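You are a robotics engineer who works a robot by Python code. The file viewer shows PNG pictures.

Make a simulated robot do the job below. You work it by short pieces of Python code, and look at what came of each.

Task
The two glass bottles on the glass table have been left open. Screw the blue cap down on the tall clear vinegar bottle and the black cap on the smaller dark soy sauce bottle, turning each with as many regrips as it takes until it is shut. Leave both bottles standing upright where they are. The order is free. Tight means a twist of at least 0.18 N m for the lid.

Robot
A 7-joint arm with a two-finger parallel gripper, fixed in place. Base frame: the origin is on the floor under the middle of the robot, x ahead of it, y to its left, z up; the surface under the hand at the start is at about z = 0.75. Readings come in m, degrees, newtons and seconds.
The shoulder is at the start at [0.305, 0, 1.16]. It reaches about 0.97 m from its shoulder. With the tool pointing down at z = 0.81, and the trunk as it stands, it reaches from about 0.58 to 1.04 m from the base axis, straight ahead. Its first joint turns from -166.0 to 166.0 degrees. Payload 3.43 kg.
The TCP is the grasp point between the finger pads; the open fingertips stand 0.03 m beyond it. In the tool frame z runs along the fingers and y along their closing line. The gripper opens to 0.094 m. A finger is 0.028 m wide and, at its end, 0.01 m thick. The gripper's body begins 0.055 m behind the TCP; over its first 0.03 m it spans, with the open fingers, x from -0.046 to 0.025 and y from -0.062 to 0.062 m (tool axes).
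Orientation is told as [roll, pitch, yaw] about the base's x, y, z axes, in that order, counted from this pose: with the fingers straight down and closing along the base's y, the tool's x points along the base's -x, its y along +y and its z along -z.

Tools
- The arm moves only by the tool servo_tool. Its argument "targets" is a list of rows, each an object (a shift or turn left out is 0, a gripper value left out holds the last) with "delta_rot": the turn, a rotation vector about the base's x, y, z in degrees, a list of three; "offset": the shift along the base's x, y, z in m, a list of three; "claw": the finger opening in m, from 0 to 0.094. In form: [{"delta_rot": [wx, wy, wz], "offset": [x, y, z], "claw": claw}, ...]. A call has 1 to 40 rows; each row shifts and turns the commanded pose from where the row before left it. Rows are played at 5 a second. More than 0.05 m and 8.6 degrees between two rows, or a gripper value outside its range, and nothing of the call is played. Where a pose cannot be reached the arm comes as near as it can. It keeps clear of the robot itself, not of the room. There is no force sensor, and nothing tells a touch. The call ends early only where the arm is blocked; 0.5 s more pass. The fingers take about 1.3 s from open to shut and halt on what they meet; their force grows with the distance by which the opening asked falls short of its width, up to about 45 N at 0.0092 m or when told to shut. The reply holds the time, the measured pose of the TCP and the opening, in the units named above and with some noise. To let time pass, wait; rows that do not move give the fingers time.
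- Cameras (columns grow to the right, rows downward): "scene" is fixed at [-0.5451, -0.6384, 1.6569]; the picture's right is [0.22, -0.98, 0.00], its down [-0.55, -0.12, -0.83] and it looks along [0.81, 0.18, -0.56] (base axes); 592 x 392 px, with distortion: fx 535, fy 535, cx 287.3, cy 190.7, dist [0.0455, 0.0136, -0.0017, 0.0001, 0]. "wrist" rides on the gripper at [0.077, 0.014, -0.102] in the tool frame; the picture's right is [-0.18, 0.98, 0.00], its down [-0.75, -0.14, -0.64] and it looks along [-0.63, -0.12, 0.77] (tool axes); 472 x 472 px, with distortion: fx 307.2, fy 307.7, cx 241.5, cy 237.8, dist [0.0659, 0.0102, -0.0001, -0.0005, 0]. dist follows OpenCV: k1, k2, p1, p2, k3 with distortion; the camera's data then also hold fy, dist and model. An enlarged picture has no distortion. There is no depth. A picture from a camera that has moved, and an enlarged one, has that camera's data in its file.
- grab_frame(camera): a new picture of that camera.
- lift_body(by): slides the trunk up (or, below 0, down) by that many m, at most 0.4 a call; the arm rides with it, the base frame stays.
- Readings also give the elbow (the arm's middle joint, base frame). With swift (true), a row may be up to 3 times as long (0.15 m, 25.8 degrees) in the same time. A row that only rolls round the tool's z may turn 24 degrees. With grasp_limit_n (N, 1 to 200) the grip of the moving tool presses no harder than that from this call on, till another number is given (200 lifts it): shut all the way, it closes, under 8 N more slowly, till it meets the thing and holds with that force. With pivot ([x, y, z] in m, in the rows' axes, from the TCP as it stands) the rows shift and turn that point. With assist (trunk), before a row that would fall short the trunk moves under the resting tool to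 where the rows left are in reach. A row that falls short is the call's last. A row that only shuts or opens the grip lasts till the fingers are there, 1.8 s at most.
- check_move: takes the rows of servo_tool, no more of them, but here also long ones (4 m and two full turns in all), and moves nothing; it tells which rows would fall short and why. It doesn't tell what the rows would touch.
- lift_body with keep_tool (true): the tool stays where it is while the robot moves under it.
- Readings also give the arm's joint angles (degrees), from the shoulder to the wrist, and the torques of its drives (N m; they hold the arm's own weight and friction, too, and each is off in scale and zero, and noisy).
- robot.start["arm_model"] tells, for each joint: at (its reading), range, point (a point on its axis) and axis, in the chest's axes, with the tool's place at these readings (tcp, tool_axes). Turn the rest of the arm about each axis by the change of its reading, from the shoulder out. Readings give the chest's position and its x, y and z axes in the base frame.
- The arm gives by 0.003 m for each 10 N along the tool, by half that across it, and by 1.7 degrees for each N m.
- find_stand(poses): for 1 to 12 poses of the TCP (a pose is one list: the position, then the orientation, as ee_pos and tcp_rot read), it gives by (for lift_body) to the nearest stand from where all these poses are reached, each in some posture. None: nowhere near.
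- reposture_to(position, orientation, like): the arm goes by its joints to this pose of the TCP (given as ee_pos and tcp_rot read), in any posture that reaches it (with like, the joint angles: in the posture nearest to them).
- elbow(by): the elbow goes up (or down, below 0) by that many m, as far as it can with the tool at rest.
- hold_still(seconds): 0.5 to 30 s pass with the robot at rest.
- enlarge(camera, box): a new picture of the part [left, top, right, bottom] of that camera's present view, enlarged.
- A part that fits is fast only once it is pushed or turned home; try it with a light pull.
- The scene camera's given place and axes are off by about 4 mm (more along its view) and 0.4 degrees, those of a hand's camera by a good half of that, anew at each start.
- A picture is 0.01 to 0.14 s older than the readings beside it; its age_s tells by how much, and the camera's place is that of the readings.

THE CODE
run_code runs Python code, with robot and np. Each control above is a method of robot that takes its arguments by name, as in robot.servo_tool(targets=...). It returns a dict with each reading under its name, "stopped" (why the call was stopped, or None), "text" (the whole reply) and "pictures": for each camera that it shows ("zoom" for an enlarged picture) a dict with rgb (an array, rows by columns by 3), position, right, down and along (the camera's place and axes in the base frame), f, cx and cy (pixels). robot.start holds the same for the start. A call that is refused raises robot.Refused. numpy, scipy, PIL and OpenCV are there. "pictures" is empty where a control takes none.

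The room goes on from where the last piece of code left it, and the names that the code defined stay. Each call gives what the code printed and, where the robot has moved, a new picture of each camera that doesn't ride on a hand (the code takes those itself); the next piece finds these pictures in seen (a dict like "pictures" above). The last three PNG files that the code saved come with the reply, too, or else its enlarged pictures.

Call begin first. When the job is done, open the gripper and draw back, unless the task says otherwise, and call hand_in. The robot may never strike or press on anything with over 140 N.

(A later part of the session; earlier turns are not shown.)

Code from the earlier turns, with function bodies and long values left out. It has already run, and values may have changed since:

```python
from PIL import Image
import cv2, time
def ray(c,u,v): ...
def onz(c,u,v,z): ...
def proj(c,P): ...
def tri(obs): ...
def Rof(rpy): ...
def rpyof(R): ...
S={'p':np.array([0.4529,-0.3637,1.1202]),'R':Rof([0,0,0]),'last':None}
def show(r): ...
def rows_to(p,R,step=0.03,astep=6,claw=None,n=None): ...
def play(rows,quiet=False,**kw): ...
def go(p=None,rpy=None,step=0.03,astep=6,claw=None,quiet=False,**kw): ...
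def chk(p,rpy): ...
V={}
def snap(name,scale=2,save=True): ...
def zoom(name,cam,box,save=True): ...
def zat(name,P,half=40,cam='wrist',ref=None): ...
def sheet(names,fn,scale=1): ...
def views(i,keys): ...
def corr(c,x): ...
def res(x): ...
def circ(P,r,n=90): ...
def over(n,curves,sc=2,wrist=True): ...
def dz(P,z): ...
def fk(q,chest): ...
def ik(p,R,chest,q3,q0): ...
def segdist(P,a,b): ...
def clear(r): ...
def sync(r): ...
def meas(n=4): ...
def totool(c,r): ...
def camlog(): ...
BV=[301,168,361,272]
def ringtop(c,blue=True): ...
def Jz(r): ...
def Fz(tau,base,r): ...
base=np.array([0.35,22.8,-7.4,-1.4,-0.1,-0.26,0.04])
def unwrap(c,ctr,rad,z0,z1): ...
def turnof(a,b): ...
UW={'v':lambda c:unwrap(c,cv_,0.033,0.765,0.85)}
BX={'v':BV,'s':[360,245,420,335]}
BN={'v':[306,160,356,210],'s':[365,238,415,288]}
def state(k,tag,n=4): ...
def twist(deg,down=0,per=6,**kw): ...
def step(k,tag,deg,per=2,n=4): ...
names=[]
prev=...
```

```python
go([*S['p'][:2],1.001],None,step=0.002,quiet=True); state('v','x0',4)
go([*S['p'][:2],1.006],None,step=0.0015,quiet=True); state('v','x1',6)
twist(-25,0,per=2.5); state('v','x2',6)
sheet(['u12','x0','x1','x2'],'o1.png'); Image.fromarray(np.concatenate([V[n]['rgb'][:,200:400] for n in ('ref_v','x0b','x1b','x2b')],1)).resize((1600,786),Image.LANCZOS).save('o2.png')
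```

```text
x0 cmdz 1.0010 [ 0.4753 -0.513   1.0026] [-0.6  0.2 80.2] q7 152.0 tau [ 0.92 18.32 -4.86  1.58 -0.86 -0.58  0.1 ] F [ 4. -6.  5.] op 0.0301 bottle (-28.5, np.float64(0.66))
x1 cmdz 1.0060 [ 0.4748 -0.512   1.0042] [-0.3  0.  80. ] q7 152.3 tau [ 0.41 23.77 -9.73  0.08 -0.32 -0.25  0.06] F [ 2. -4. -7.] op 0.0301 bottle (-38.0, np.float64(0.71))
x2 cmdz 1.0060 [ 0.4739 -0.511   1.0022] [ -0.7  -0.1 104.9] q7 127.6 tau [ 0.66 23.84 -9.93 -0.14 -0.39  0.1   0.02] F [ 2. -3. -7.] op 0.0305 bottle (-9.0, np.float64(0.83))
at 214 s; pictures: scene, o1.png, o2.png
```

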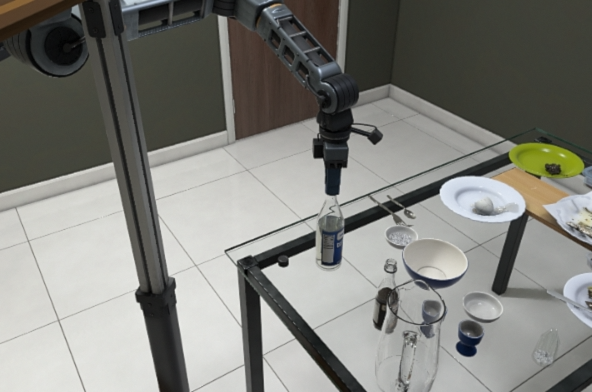

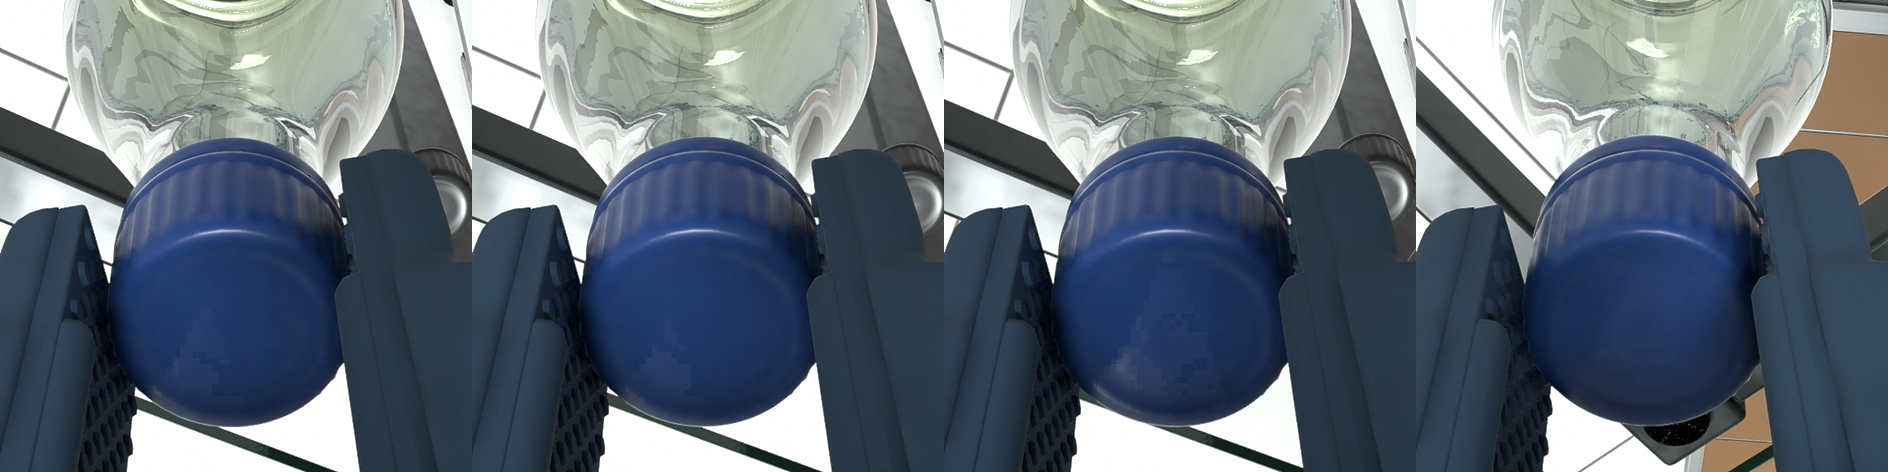

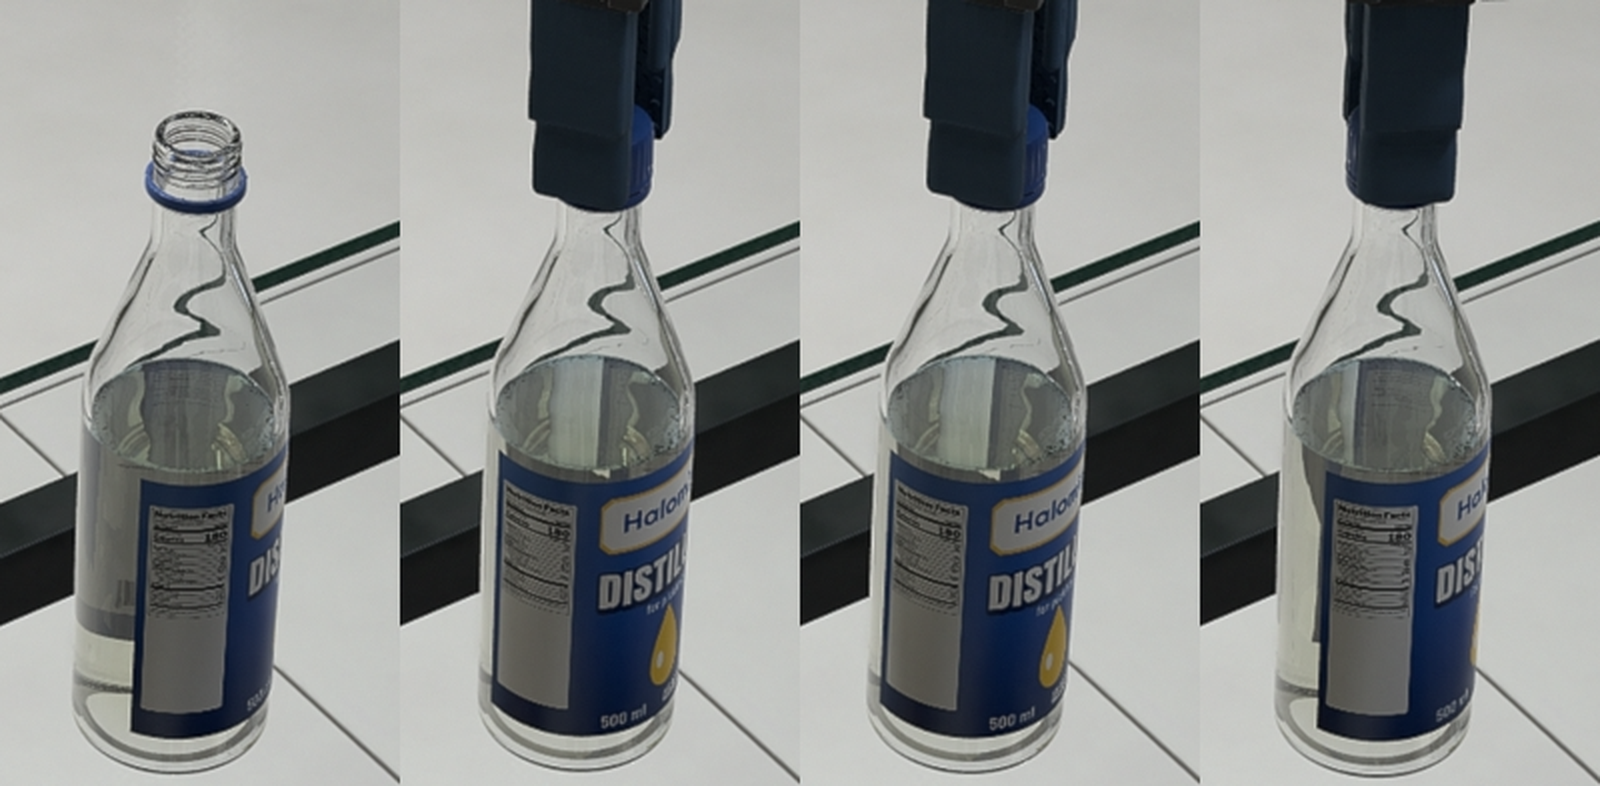

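```python
go([*S['p'][:2],1.0025],None,step=0.001,quiet=True); state('v','x3',3)
play([{'claw':0.028},{},{'claw':0.031},{},{'claw':0.034},{},{'claw':0.038},{},{'claw':0.046},{}]); state('v','x4',6)
sheet(['x3','x4'],'o1.png',1.5); Image.fromarray(np.concatenate([V[n]['rgb'][:,200:400] for n in ('ref_v','x3b','x4b')],1)).resize((1200,786),Image.LANCZOS).save('o2.png')
```

```text
x3 cmdz 1.0025 [ 0.4738 -0.5116  1.0021] [ -0.8  -0.2 104.8] q7 127.8 tau [ 0.86 20.69 -7.84 -0.01 -0.5   0.3  -0.04] F [ 2. -2.  1.] op 0.0305 bottle (-8.0, np.float64(0.82))
t 219.5 pos [0.4747, -0.5131, 1.0015] rot [0.0, -0.3, 104.8] open 0.0454 stop None
  q [29.9, 95.8, 115.4, 98.9, -92.3, -64.3, 128.3] tau [1.04, 22.68, -8.82, 0.66, -0.16, -0.19, -0.02] elbow [0.6354, -0.2319, 1.3617]
x4 cmdz 1.0025 [ 0.4751 -0.5116  1.0006] [ -0.   -0.3 104.8] q7 128.2 tau [ 0.44 22.77 -8.1  -0.26 -0.07 -0.23  0.02] F [ 1. -3. -3.] op 0.0454 bottle (-8.0, np.float64(0.76))
at 223 s; pictures: scene, o1.png, o2.png
```

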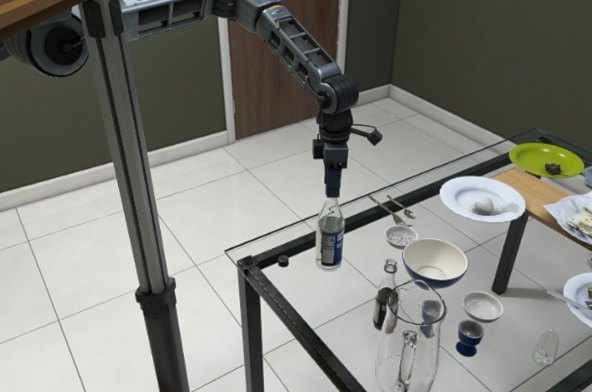

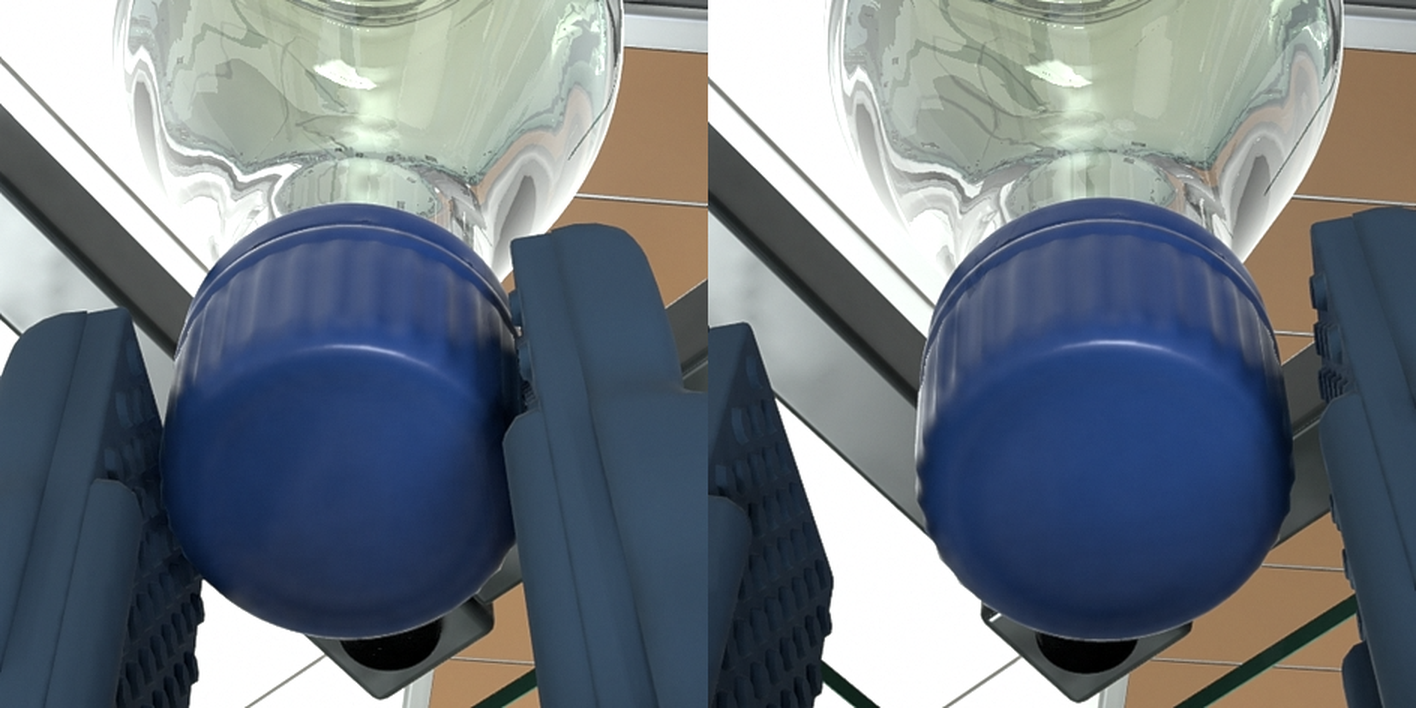

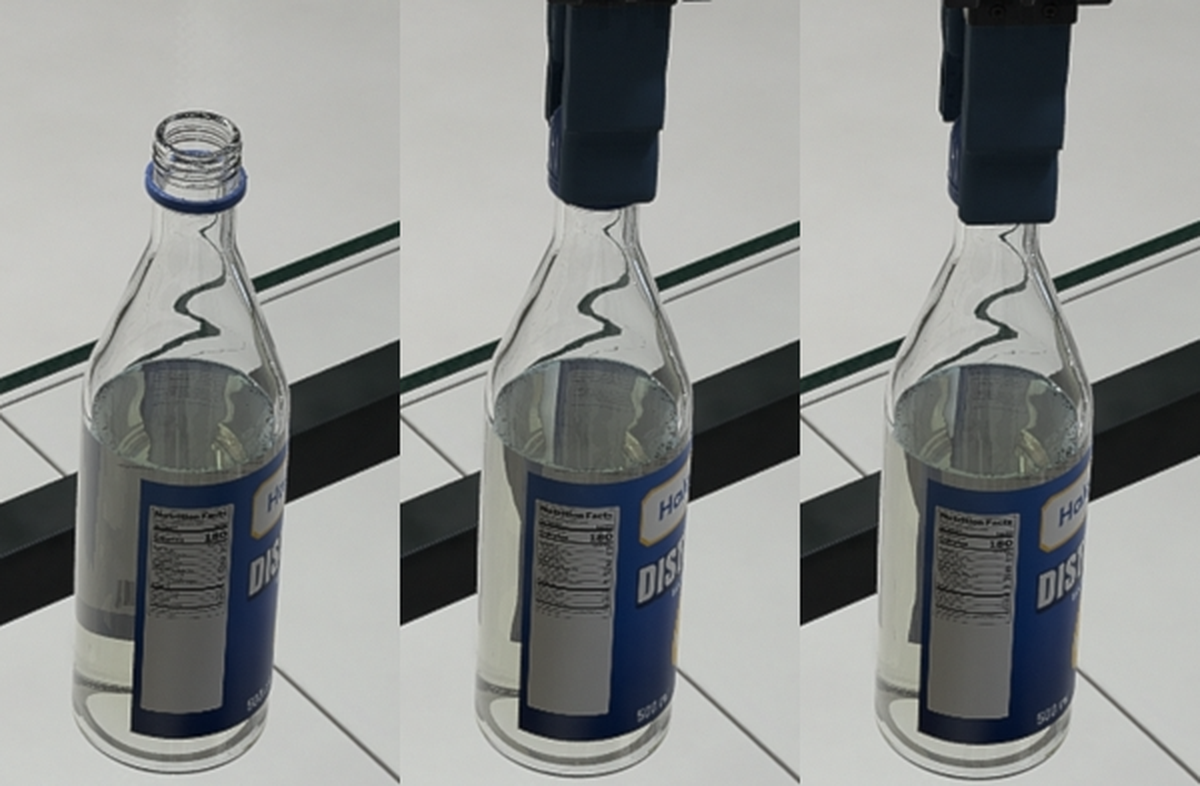

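```python
go(S['p']+[-0.0046,-0.0003,0.0005],None,step=0.002,quiet=True); tau,_,_,_=state('v','x5',6)
base=tau.copy()
play([{'claw':0.034},{}],quiet=True); play([{'claw':0.0},{}],grasp_limit_n=200,quiet=True); state('v','x6',3)
sheet(['x5','x6'],'o1.png',1.5)
```

```text
x5 cmdz 1.0030 [ 0.4709 -0.5123  0.9999] [ -0.   -0.3 104.8] q7 127.7 tau [ 0.19 22.44 -8.32  0.05 -0.1  -0.2   0.02] F [ 2. -4. -3.] op 0.0454 bottle (-8.0, np.float64(0.76))
x6 cmdz 1.0030 [ 0.471  -0.5128  1.0021] [ -0.1  -0.5 104.8] q7 127.7 tau [ 0.93 22.42 -8.46 -0.31 -0.19 -0.05 -0.01] F [0. 2. 1.] op 0.0303 bottle (-8.0, np.float64(0.76))
at 230 s; pictures: scene, o1.png
```

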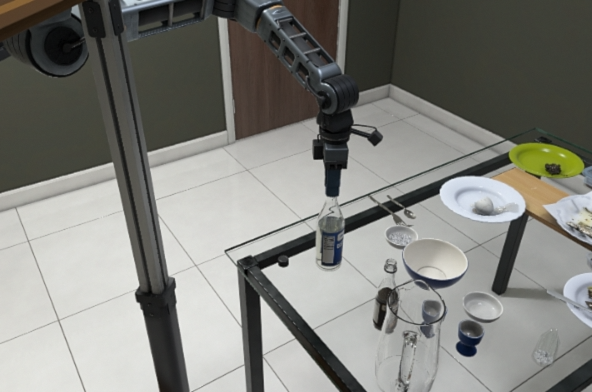

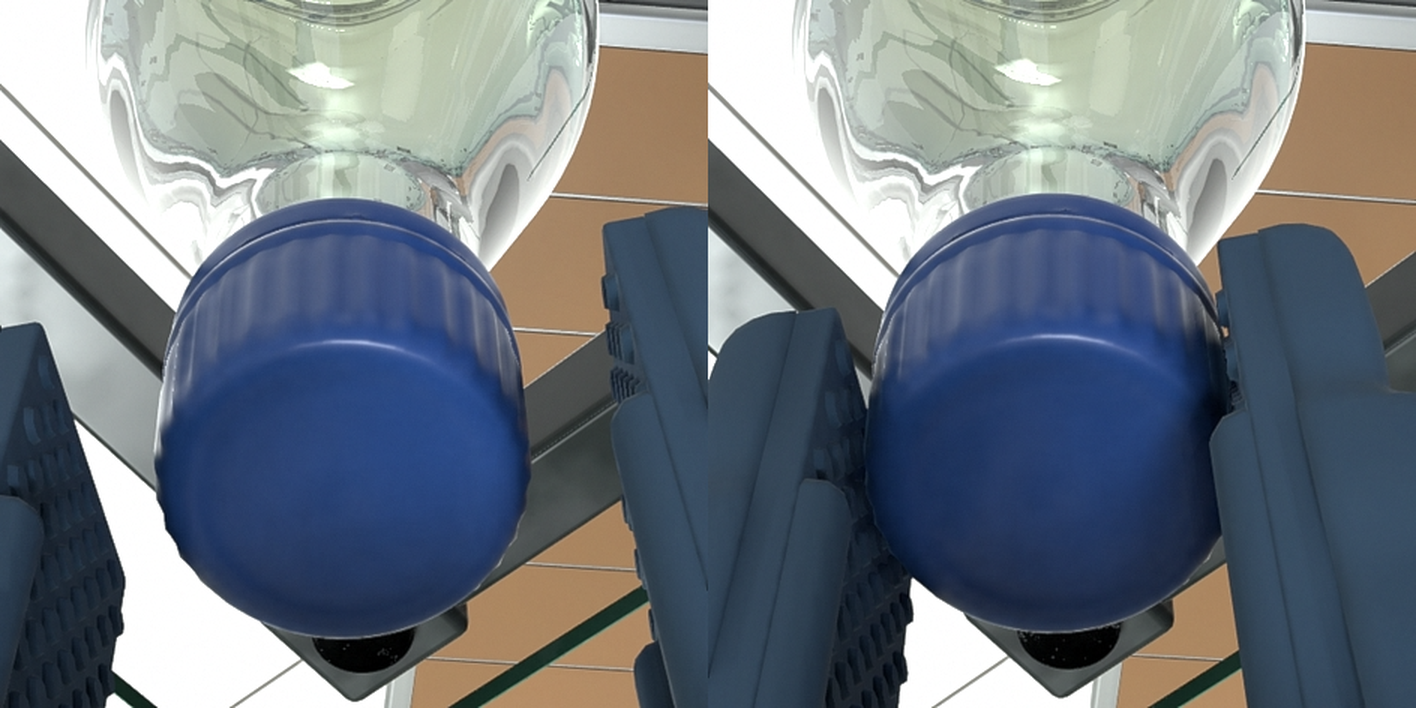

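```python
go(S['p']+[0,0,-0.015],None,step=0.002,quiet=True); state('v','x7',2)
ser,t=step('v','x8',4,per=2,n=2)
ser,t=step('v','x9',4,per=2,n=2)
sheet(['x7','x8','x9'],'o1.png')
```

```text
x7 cmdz 0.9880 [ 0.4702 -0.5139  1.0019] [  0.2  -0.3 104.9] q7 127.9 tau [1.83 8.86 2.95 0.82 0.5  0.6  0.15] F [ 2.  3. 34.] op 0.0303 bottle (-7.5, np.float64(0.75))
x8 [ 0.4708 -0.5151  1.0022] yaw cmd 101.0 meas 101.3 q7 131.4 tau7 [0.17, 0.33, 0.09] F [ 2.  2. 36.] op 0.0303 bottle (-9.0, np.float64(0.7))
x9 [ 0.4707 -0.5152  1.0012] yaw cmd 97.0 meas 97.3 q7 135.5 tau7 [0.18, 0.29, 0.2] F [ 2. -1. 33.] op 0.0303 bottle (-10.0, np.float64(0.67))
at 237 s; pictures: scene, o1.png
```

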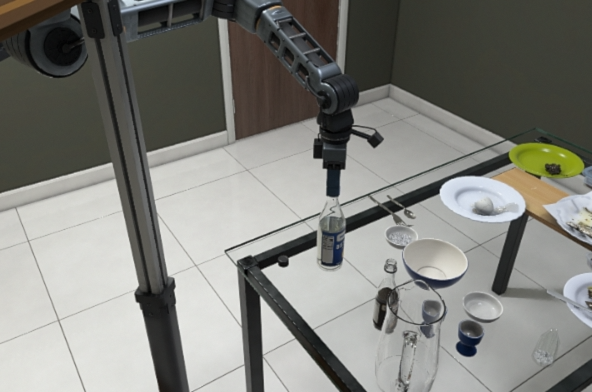

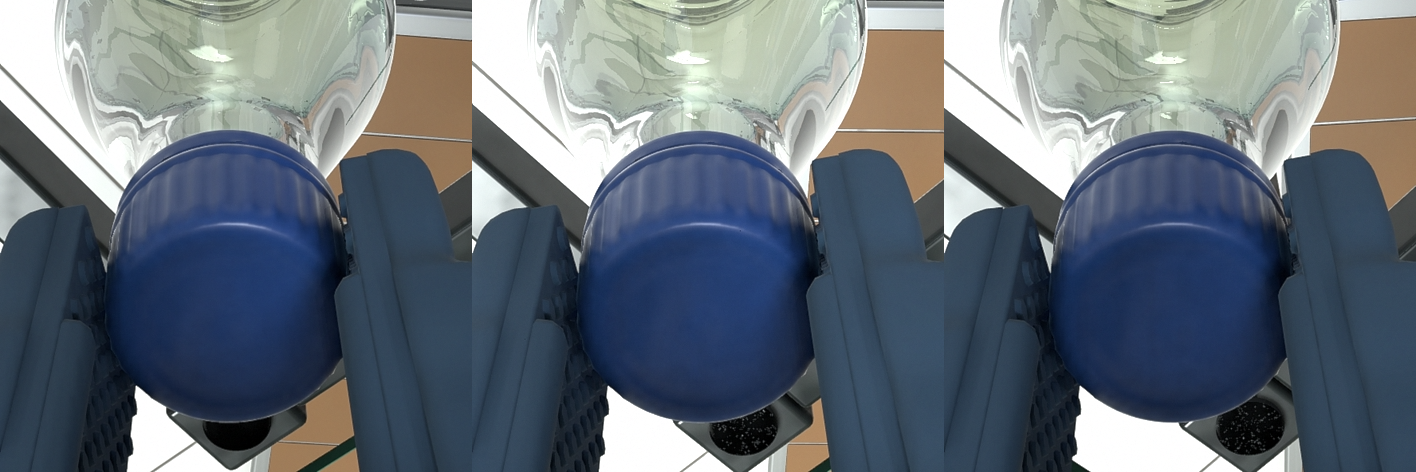

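```python
prev=-10;names=[]
for j in range(10,14):
    ser,t=step('v','x%d'%j,4,per=2,n=3); names.append('x%d'%j)
    if t[0]<prev-3.2 or t[0]<-20: break
    prev=t[0]
def edges(c,rows):
    g=c['rgb'].astype(float).mean(2); out=[]
    for v in rows:
        p=g[v-2:v+3].mean(0); d=np.abs(np.gradient(p))
        l=228+np.argmax(d[228:248]); r_=328+np.argmax(d[328:352]); out.append((l,r_))
    return out
for n in ['ref_v','t8b','t9b','u5b','u9b','u10b','u12b','x0b','x1b','x2b','x4b','x7b','x9b']+[x+'b' for x in names]:
    print(n,[tuple(int(a) for a in e) for e in edges(V[n],[310,325,340])],turnof(UW['v'](V['ref_v']),UW['v'](V[n]))[0])
sheet(names[-3:],'o1.png')
```

```text
x10 [ 0.4699 -0.5156  1.002 ] yaw cmd 93.0 meas 93.5 q7 139.2 tau7 [0.3, 0.18, 0.24, 0.29] F [ 0. -3. 33.] op 0.0303 bottle (-12.5, np.float64(0.65))
x11 [ 0.4695 -0.5157  1.0023] yaw cmd 89.0 meas 89.3 q7 143.4 tau7 [0.42, 0.16, 0.28, 0.21] F [-0. -2. 33.] op 0.0303 bottle (-17.0, np.float64(0.63))
ref_v [(238, 337), (237, 336), (236, 335)] 0.0
t8b [(240, 337), (237, 336), (236, 335)] -1.0
t9b [(239, 338), (237, 337), (237, 336)] -7.5
u5b [(239, 338), (238, 337), (237, 336)] -9.0
u9b [(241, 341), (240, 340), (240, 338)] -17.5
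u10b [(240, 340), (239, 339), (239, 338)] -22.0
u12b [(247, 340), (247, 339), (246, 338)] -27.0
x0b [(246, 340), (246, 339), (245, 338)] -28.5
x1b [(241, 335), (241, 334), (240, 333)] -38.0
x2b [(238, 338), (238, 338), (237, 337)] -9.0
x4b [(239, 339), (239, 338), (237, 337)] -8.0
x7b [(239, 339), (240, 338), (238, 337)] -7.5
x9b [(243, 343), (244, 342), (242, 341)] -10.0
x10b [(244, 345), (244, 343), (243, 342)] -12.5
x11b [(244, 344), (243, 343), (242, 342)] -17.0
at 241 s; pictures: scene, o1.png
```

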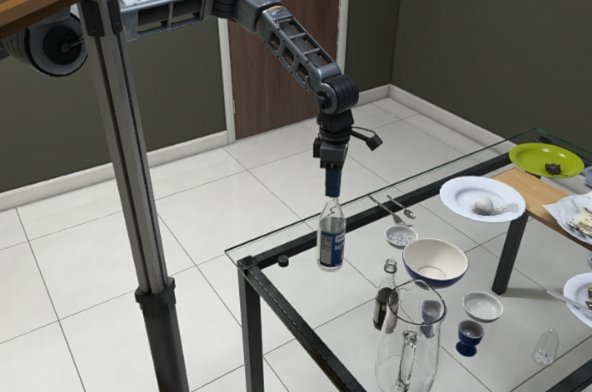

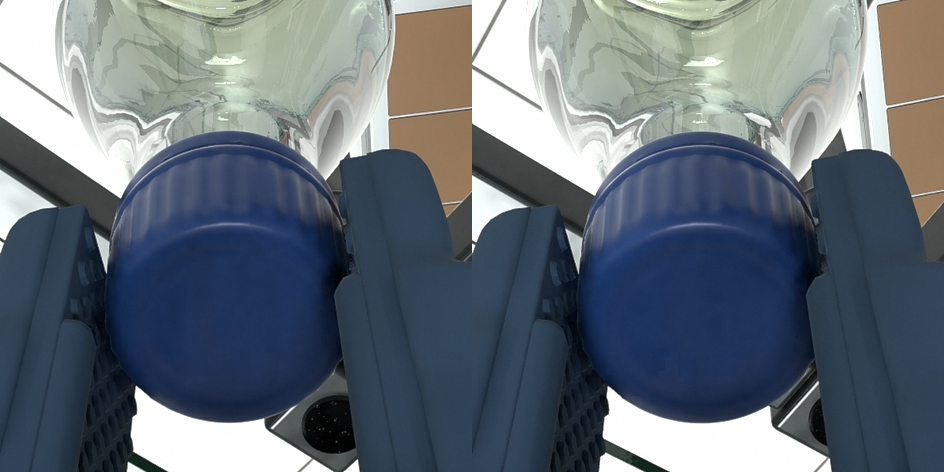

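```python
twist(-0.5,0)
go([*S['p'][:2],1.002],None,step=0.002,quiet=True); state('v','y0',2)
def release(w0):
    rows=[]
    for w_ in (w0-0.002,w0+0.001,w0+0.004,w0+0.008,w0+0.016): rows+=[{'claw':w_},{}]
    return play(rows,quiet=True)
release(0.030); tau,_,_,_=state('v','y1',4)
sheet(['y0','y1'],'o1.png',1.5); Image.fromarray(np.concatenate([V[n]['rgb'][:,200:400] for n in ('ref_v','y0b','y1b')],1)).resize((1200,786),Image.LANCZOS).save('o2.png')
```

```text
y0 cmdz 1.0020 [ 0.4698 -0.5132  1.0022] [ 0.5  0.5 89.4] q7 142.8 tau [-0.42 21.66 -5.6  -0.58 -0.12 -1.32  0.1 ] F [-2.  0.  5.] op 0.0303 bottle (-18.0, np.float64(0.64))
y1 cmdz 1.0020 [ 0.471  -0.5131  1.0007] [ 0.1 -0.6 89.5] q7 143.1 tau [ 0.28 22.76 -8.37 -0.21 -0.13 -0.21  0.06] F [-0.  1. -0.] op 0.0463 bottle (-16.5, np.float64(0.63))
at 249 s; pictures: scene, o1.png, o2.png
```

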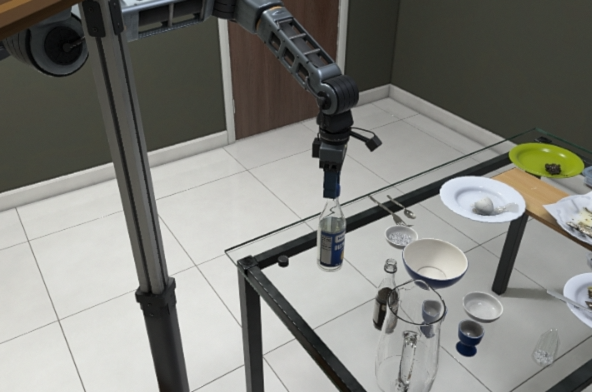

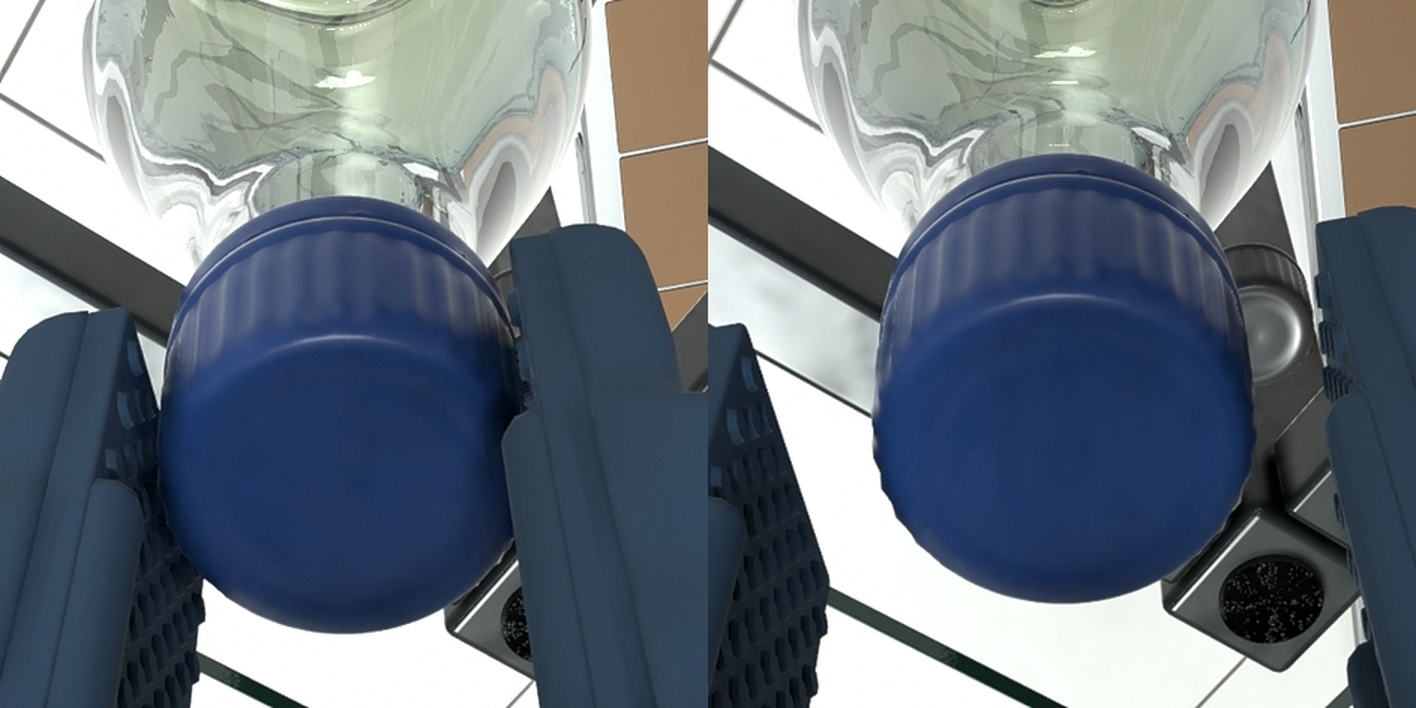

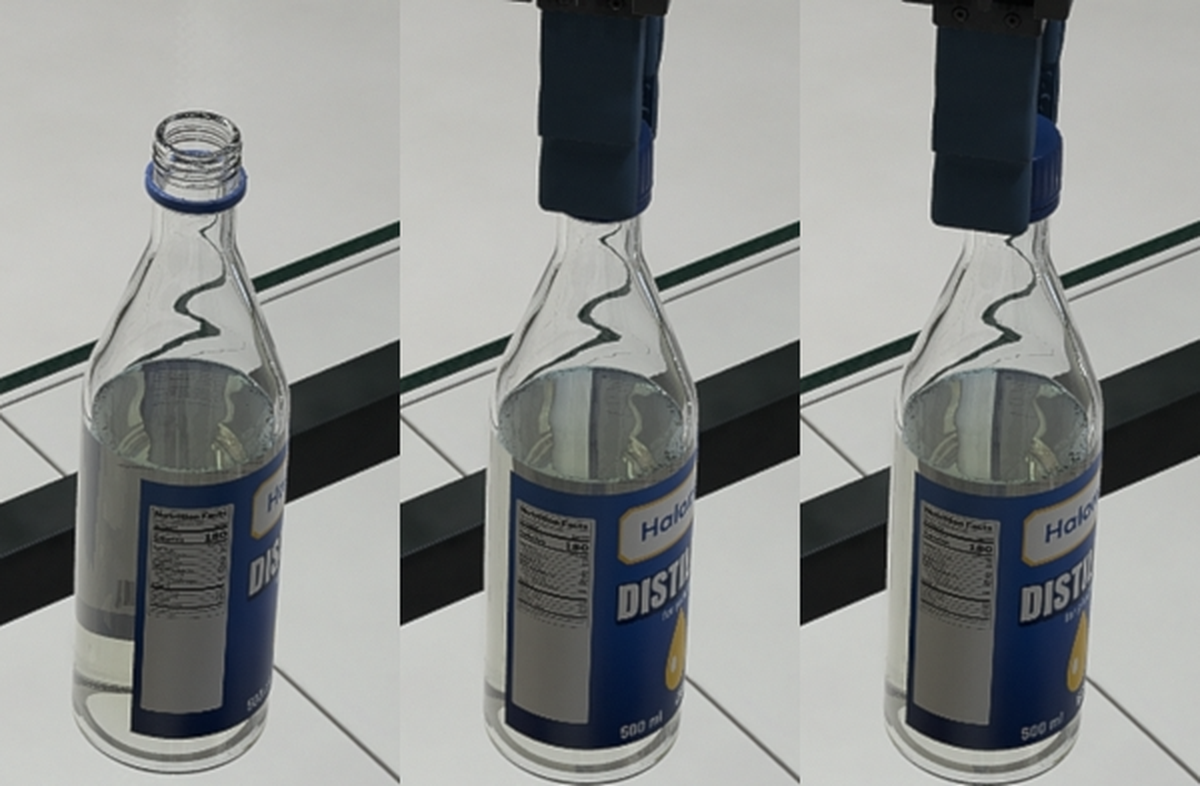

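```python
def capbox(c,kind='b'):
    im=c['rgb'].astype(float)
    m=((im[...,2]-im[...,1])>18)&((im[...,2]-im[...,0])>22)&((im[...,1]-im[...,0])<0.75*(im[...,2]-im[...,1])+8)
    m=cv2.morphologyEx(m.astype(np.uint8),cv2.MORPH_OPEN,np.ones((5,5),np.uint8))
    n,l,st,_=cv2.connectedComponentsWithStats(m); k=l[300,230]
    x,y,w_,h_=st[k][:4]; return x+w_/2,w_,y,y+h_
go(S['p']+[-0.002,-0.0054,0.002],[0,0,89.5],step=0.002,quiet=True); state('v','y2',1); print(capbox(V['y2']))
twist(-90,0,per=10); state('v','y3',1); print(capbox(V['y3']))
twist(-90,0,per=10); state('v','y4',1); print(capbox(V['y4']))
sheet(['y2','y3','y4'],'o1.png')
```

```text
y2 cmdz 1.0040 [ 0.4673 -0.5162  1.002 ] [-0.1  0.1 89.5] q7 142.8 tau [ 0.63 22.93 -8.59  0.21 -0.16 -0.16  0.08] F [ 1.  0. -1.] op 0.0463 bottle (-16.5, np.float64(0.63))
(np.float64(222.0), np.int32(244), np.int32(139), np.int32(425))
y3 cmdz 1.0040 [ 0.4674 -0.5162  1.0015] [  0.   -0.2 179.3] q7 53.0 tau [ 0.61 23.56 -8.82 -0.38 -0.09 -0.19  0.1 ] F [-0.  2. -1.] op 0.0463 bottle (-16.5, np.float64(0.63))
(np.float64(223.0), np.int32(238), np.int32(129), np.int32(416))
y4 cmdz 1.0040 [ 0.4677 -0.5171  1.0035] [ -0.2   0.2 -90.5] q7 -36.9 tau [ 0.36 22.14 -8.84 -0.3  -0.18 -0.2   0.05] F [0. 2. 1.] op 0.0463 bottle (-16.5, np.float64(0.63))
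(np.float64(236.5), np.int32(239), np.int32(131), np.int32(419))
at 256 s; pictures: scene, o1.png
```

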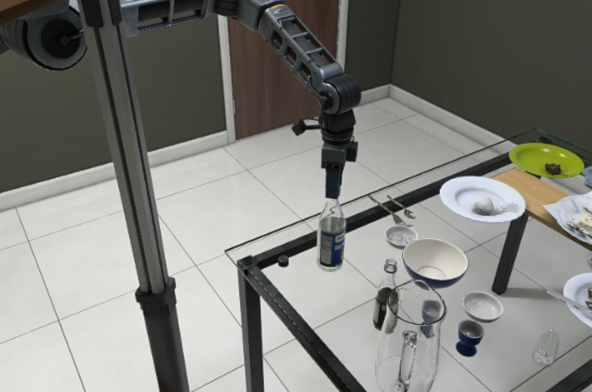

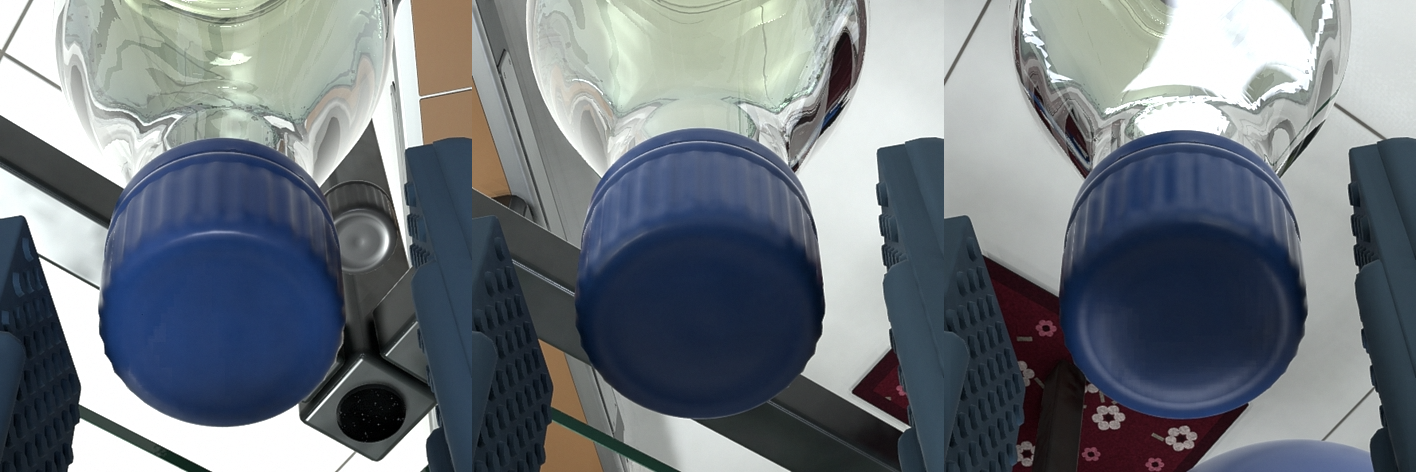

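```python
def btl(n):
    e=np.mean([x[1] for x in edges(V[n],[310,325,340])])-336
    a=turnof(UW['v'](V['ref_v']),UW['v'](V[n]))[0]
    return round(a-1.15*e,1),round(e,1)
go(S['p']+[0.001,0,0],None,quiet=True); tau,_,_,_=state('v','y5',4); base=tau.copy()
play([{'claw':0.034},{}],quiet=True); play([{'claw':0.0},{}],grasp_limit_n=200,quiet=True); state('v','y6',2); print(btl('y6b'))
go(S['p']+[0,0,0.001],None,quiet=True)
twist(-34,0,per=3); state('v','y7',3); print(btl('y7b'))
go(S['p']+[0,0,-0.001],None,quiet=True)
release(0.030); tau,_,_,_=state('v','y8',4); print(btl('y8b'),capbox(V['y8']))
sheet(['y5','y6','y7','y8'],'o1.png'); Image.fromarray(np.concatenate([V[n]['rgb'][:,200:400] for n in ('ref_v','y6b','y8b')],1)).resize((1200,786),Image.LANCZOS).save('o2.png')
```

```text
y5 cmdz 1.0040 [ 0.4685 -0.5172  1.0015] [ -0.2   0.2 -90.6] q7 -36.8 tau [ 0.11 23.19 -7.98  0.05 -0.14 -0.29  0.04] F [-0. -1. -1.] op 0.0463 bottle (-16.5, np.float64(0.63))
y6 cmdz 1.0040 [ 0.4692 -0.5158  1.0032] [ -0.2  -0.2 -90.6] q7 -37.0 tau [ 0.73 23.15 -8.43  0.51 -0.16 -0.1   0.01] F [ 1. -0. -1.] op 0.0305 bottle (-17.0, np.float64(0.62))
(np.float64(-25.0), np.float64(7.0))
y7 cmdz 1.0050 [ 0.47   -0.5178  1.0022] [ -0.2   0.  -56.8] q7 -70.6 tau [  0.4   25.32 -10.38  -0.07  -0.18  -0.22   0.05] F [ 1.  1. -6.] op 0.0305 bottle (14.5, np.float64(0.79))
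(np.float64(6.8), np.float64(6.7))
y8 cmdz 1.0040 [ 0.47   -0.5173  1.0019] [ -0.1   0.2 -56.4] q7 -70.9 tau [ 0.1  22.72 -8.02 -0.16 -0.11 -0.26  0.  ] F [-0.  1.  1.] op 0.0464 bottle (15.0, np.float64(0.78))
(np.float64(7.3), np.float64(6.7)) (np.float64(224.5), np.int32(227), np.int32(132), np.int32(421))
at 273 s; pictures: scene, o1.png, o2.png
```

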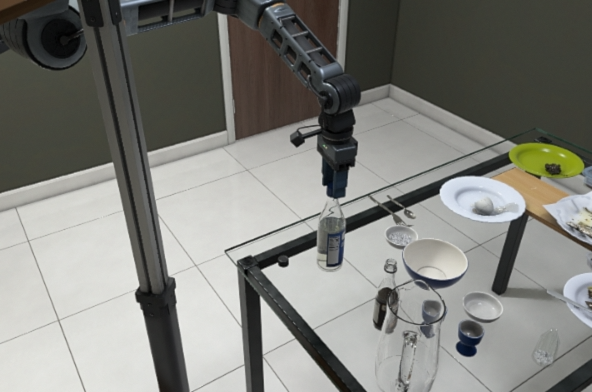

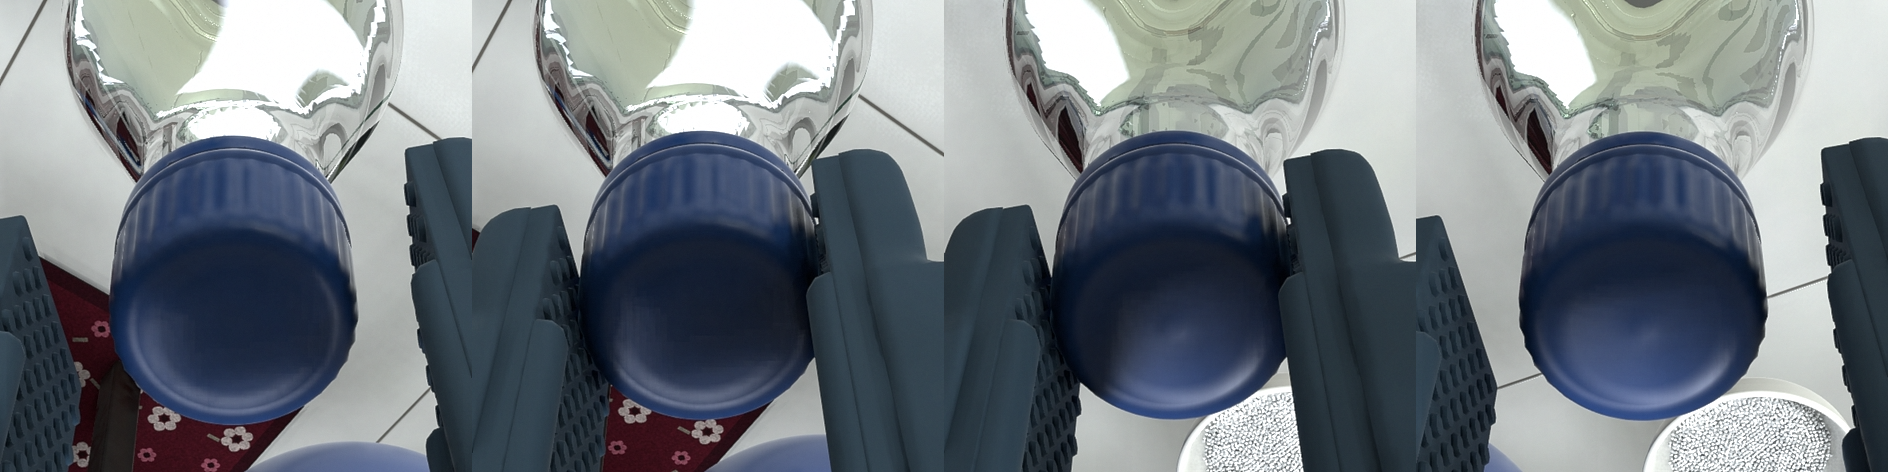

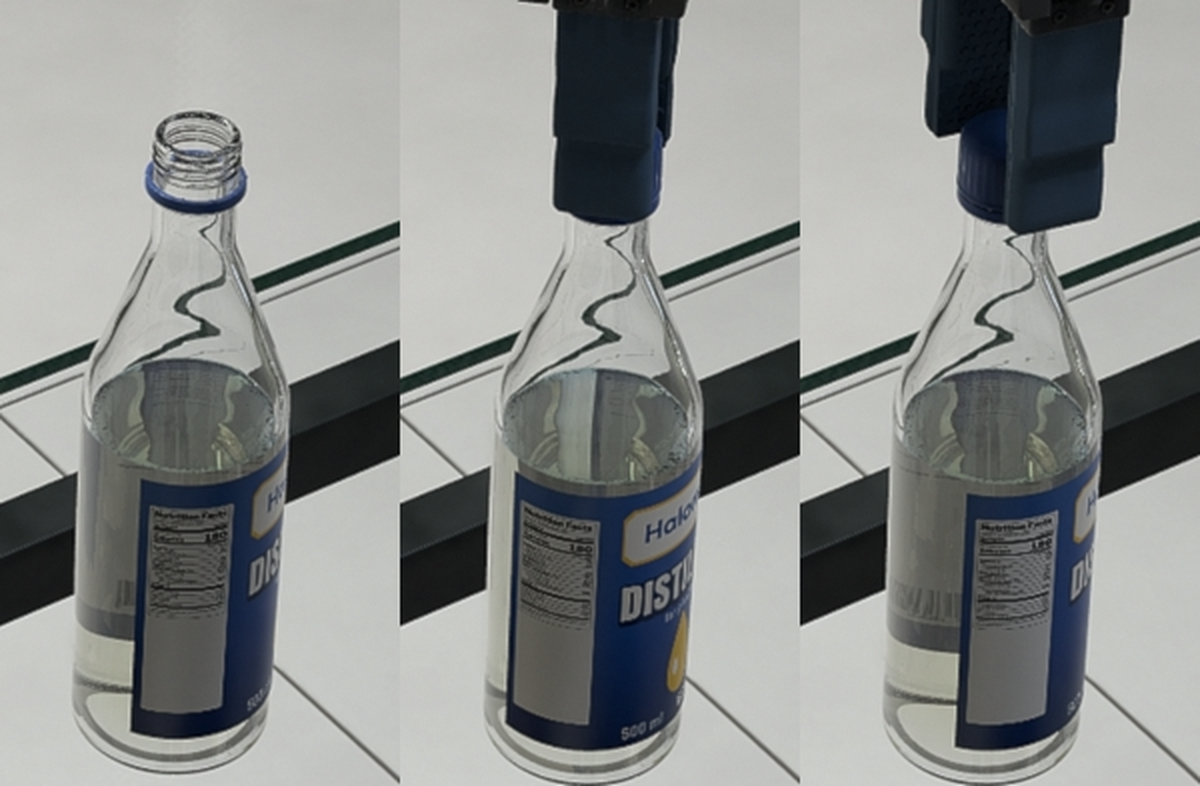

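```python
def lat(tau,r):
    J=Jz(r)[4:6,:2]; return -np.linalg.solve(J,(tau-base)[4:6])
def trim(iters=4,gain=0.0003,tol=1.2,n=3):
    for _ in range(iters):
        p,Rm,tau,rs=meas(n); f=lat(tau,rs[-1]); print('  trim',S['p'],p,rpyof(Rm).round(1),'f',f.round(1),'F',Fz(tau,base,rs[-1]).round(0))
        if np.linalg.norm(f)<tol: break
        d=f*gain; d*=min(1,0.0012/np.linalg.norm(d))
        go(S['p']+[*d,0],None,quiet=True)
base=tau.copy()
play([{'claw':0.034},{}],quiet=True); play([{'claw':0.0},{}],grasp_limit_n=200,quiet=True)
P0=S['p'].copy()
go(S['p']+[0,0,-0.010],None,step=0.002,quiet=True); trim(3)
go(S['p']+[0,0,-0.009],None,step=0.002,quiet=True); trim(4)
state('v','z0',1); print(btl('z0b'),S['p']-P0)
sheet(['y8','z0'],'o1.png')
```

```text
trim [ 0.4708 -0.5191  0.994 ] [ 0.4694 -0.5172  1.0022] [  0.    0.3 -56.4] f [1.4 4.2] F [ 1.  3. 24.]
  trim [ 0.4712 -0.518   0.994 ] [ 0.4696 -0.5168  1.0022] [ -0.1   0.3 -56.4] f [0.1 1.6] F [-0.  2. 25.]
  trim [ 0.4713 -0.5175  0.994 ] [ 0.4696 -0.5167  1.0022] [ -0.1   0.2 -56.4] f [-0.2  1.4] F [ 0.  1. 24.]
  trim [ 0.4712 -0.5171  0.985 ] [ 0.4695 -0.5167  1.0022] [ -0.2   0.2 -56.4] f [1.1 2.2] F [ 2.  0. 42.]
  trim [ 0.4715 -0.5164  0.985 ] [ 0.4694 -0.5164  1.0022] [ -0.2   0.1 -56.4] f [1.4 0.3] F [ 2. -2. 42.]
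  trim [ 0.4719 -0.5163  0.985 ] [ 0.4694 -0.5164  1.0022] [ -0.2   0.1 -56.4] f [ 1.4 -0.3] F [ 2. -2. 42.]
  trim [ 0.4724 -0.5164  0.985 ] [ 0.4696 -0.5166  1.0022] [ -0.3   0.2 -56.4] f [-0.8  1.3] F [-0.  1. 43.]
z0 cmdz 0.9850 [ 0.4688 -0.5173  1.0033] [ -0.3   0.1 -56.4] q7 -70.6 tau [ 0.55  5.22  7.13  1.54 -0.09 -0.31  0.15] F [ 1. -1. 42.] op 0.0301 bottle (14.5, np.float64(0.78))
(np.float64(6.8), np.float64(6.7)) [ 0.0013  0.0031 -0.019 ]
at 291 s; pictures: scene, o1.png
```

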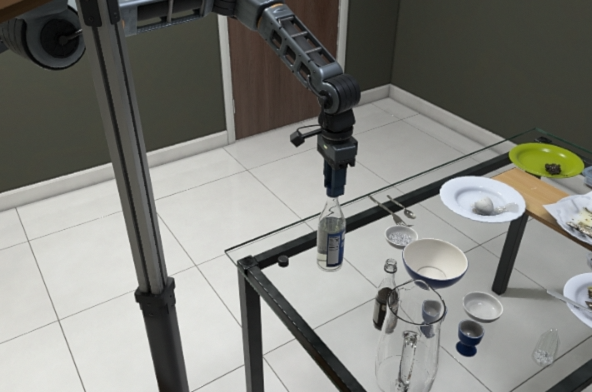

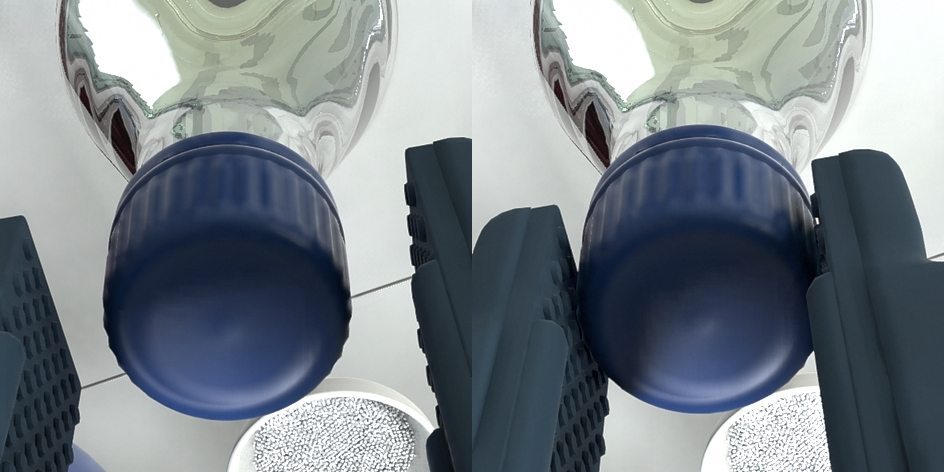

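```python
for j in range(1,5):
    ser,t=step('v','z%d'%j,3.5,per=2,n=2); b=btl('z%db'%j); print('   hand',3.5*j,'bottle',b)
    if np.mean(ser)>0.55: break
sheet(['z0','z%d'%j],'o1.png')
```

```text
z1 [ 0.4702 -0.5176  1.0035] yaw cmd -60.0 meas -59.5 q7 -67.8 tau7 [0.54, 0.46, 0.29] F [ 0.  1. 42.] op 0.0301 bottle (11.5, np.float64(0.8))
   hand 3.5 bottle (np.float64(5.0), np.float64(5.7))
z2 [ 0.4705 -0.5173  1.0035] yaw cmd -63.5 meas -63.0 q7 -64.4 tau7 [0.44, 0.4, 0.37] F [-0.  1. 42.] op 0.0301 bottle (8.0, np.float64(0.8))
   hand 7.0 bottle (np.float64(2.2), np.float64(5.0))
z3 [ 0.4706 -0.5177  1.0035] yaw cmd -67.0 meas -66.4 q7 -61.2 tau7 [0.32, 0.47, 0.48] F [ 2.  1. 43.] op 0.0301 bottle (5.5, np.float64(0.76))
   hand 10.5 bottle (np.float64(-0.2), np.float64(5.0))
z4 [ 0.4706 -0.5175  1.0034] yaw cmd -70.5 meas -69.9 q7 -57.7 tau7 [0.54, 0.52, 0.49] F [ 2.  1. 44.] op 0.0301 bottle (1.5, np.float64(0.71))
   hand 14.0 bottle (np.float64(-4.2), np.float64(5.0))
at 297 s; pictures: scene, o1.png
```

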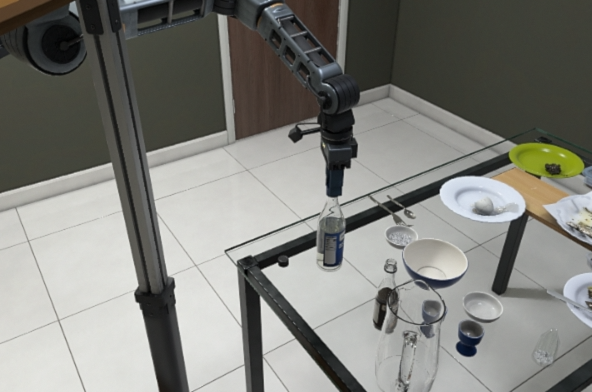

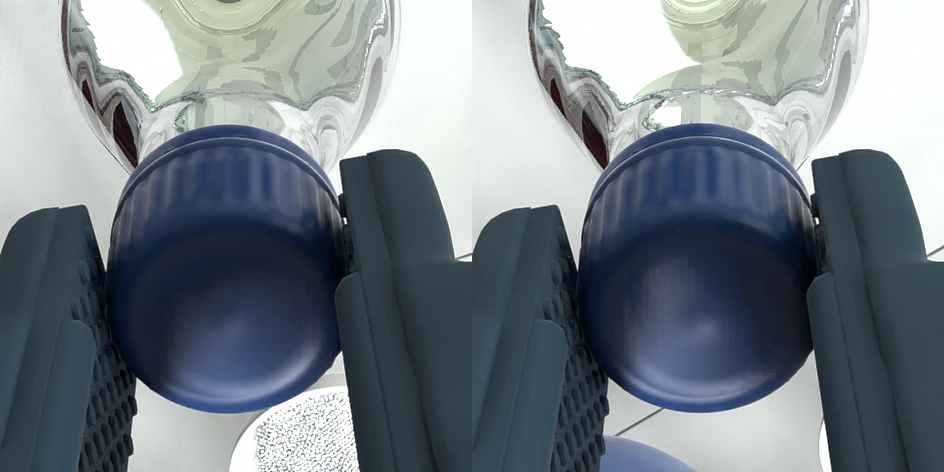

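```python
twist(-0.5,0)
go(P0+[0.0005,0.0005,-0.001],None,step=0.002,quiet=True); state('v','z5',2)
release(0.030); state('v','z6',2); print(btl('z6b'))
go(S['p']+[0,0,0.06],None,step=0.015)
zoom('fv','scene',BV,save=False); zoom('fvn','scene',[311,165,351,205],save=False)
Image.fromarray(np.concatenate([V['ref_v']['rgb'][:,200:400],V['fv']['rgb'][:,200:400],V['fvn']['rgb'][:,150:450]],1)).resize((1400,786),Image.LANCZOS).save('o2.png')
```

```text
z5 cmdz 1.0030 [ 0.4701 -0.5176  1.0034] [  0.3  -0.2 -69.9] q7 -57.7 tau [ 0.79 20.54 -7.52 -0.16 -0.4  -0.18  0.12] F [1. 2. 5.] op 0.0301 bottle (1.5, np.float64(0.71))
z6 cmdz 1.0030 [ 0.4693 -0.5176  1.0015] [  0.  -0. -70.] q7 -57.4 tau [ 0.18 22.83 -8.3   0.12 -0.12 -0.21  0.08] F [ 0. -1. -1.] op 0.0458 bottle (1.5, np.float64(0.71))
(np.float64(-4.2), np.float64(5.0))
t 306.1 pos [0.4695, -0.5174, 1.0632] rot [0.1, -0.1, -70.0] open 0.0458 stop None
  q [29.7, 102.0, 111.7, 100.9, -98.3, -66.8, -56.6] tau [-0.46, 23.07, -8.29, -0.71, -0.18, -0.37, 0.05] elbow [0.6329, -0.2282, 1.4066]
at 306 s; pictures: scene, o2.png
```

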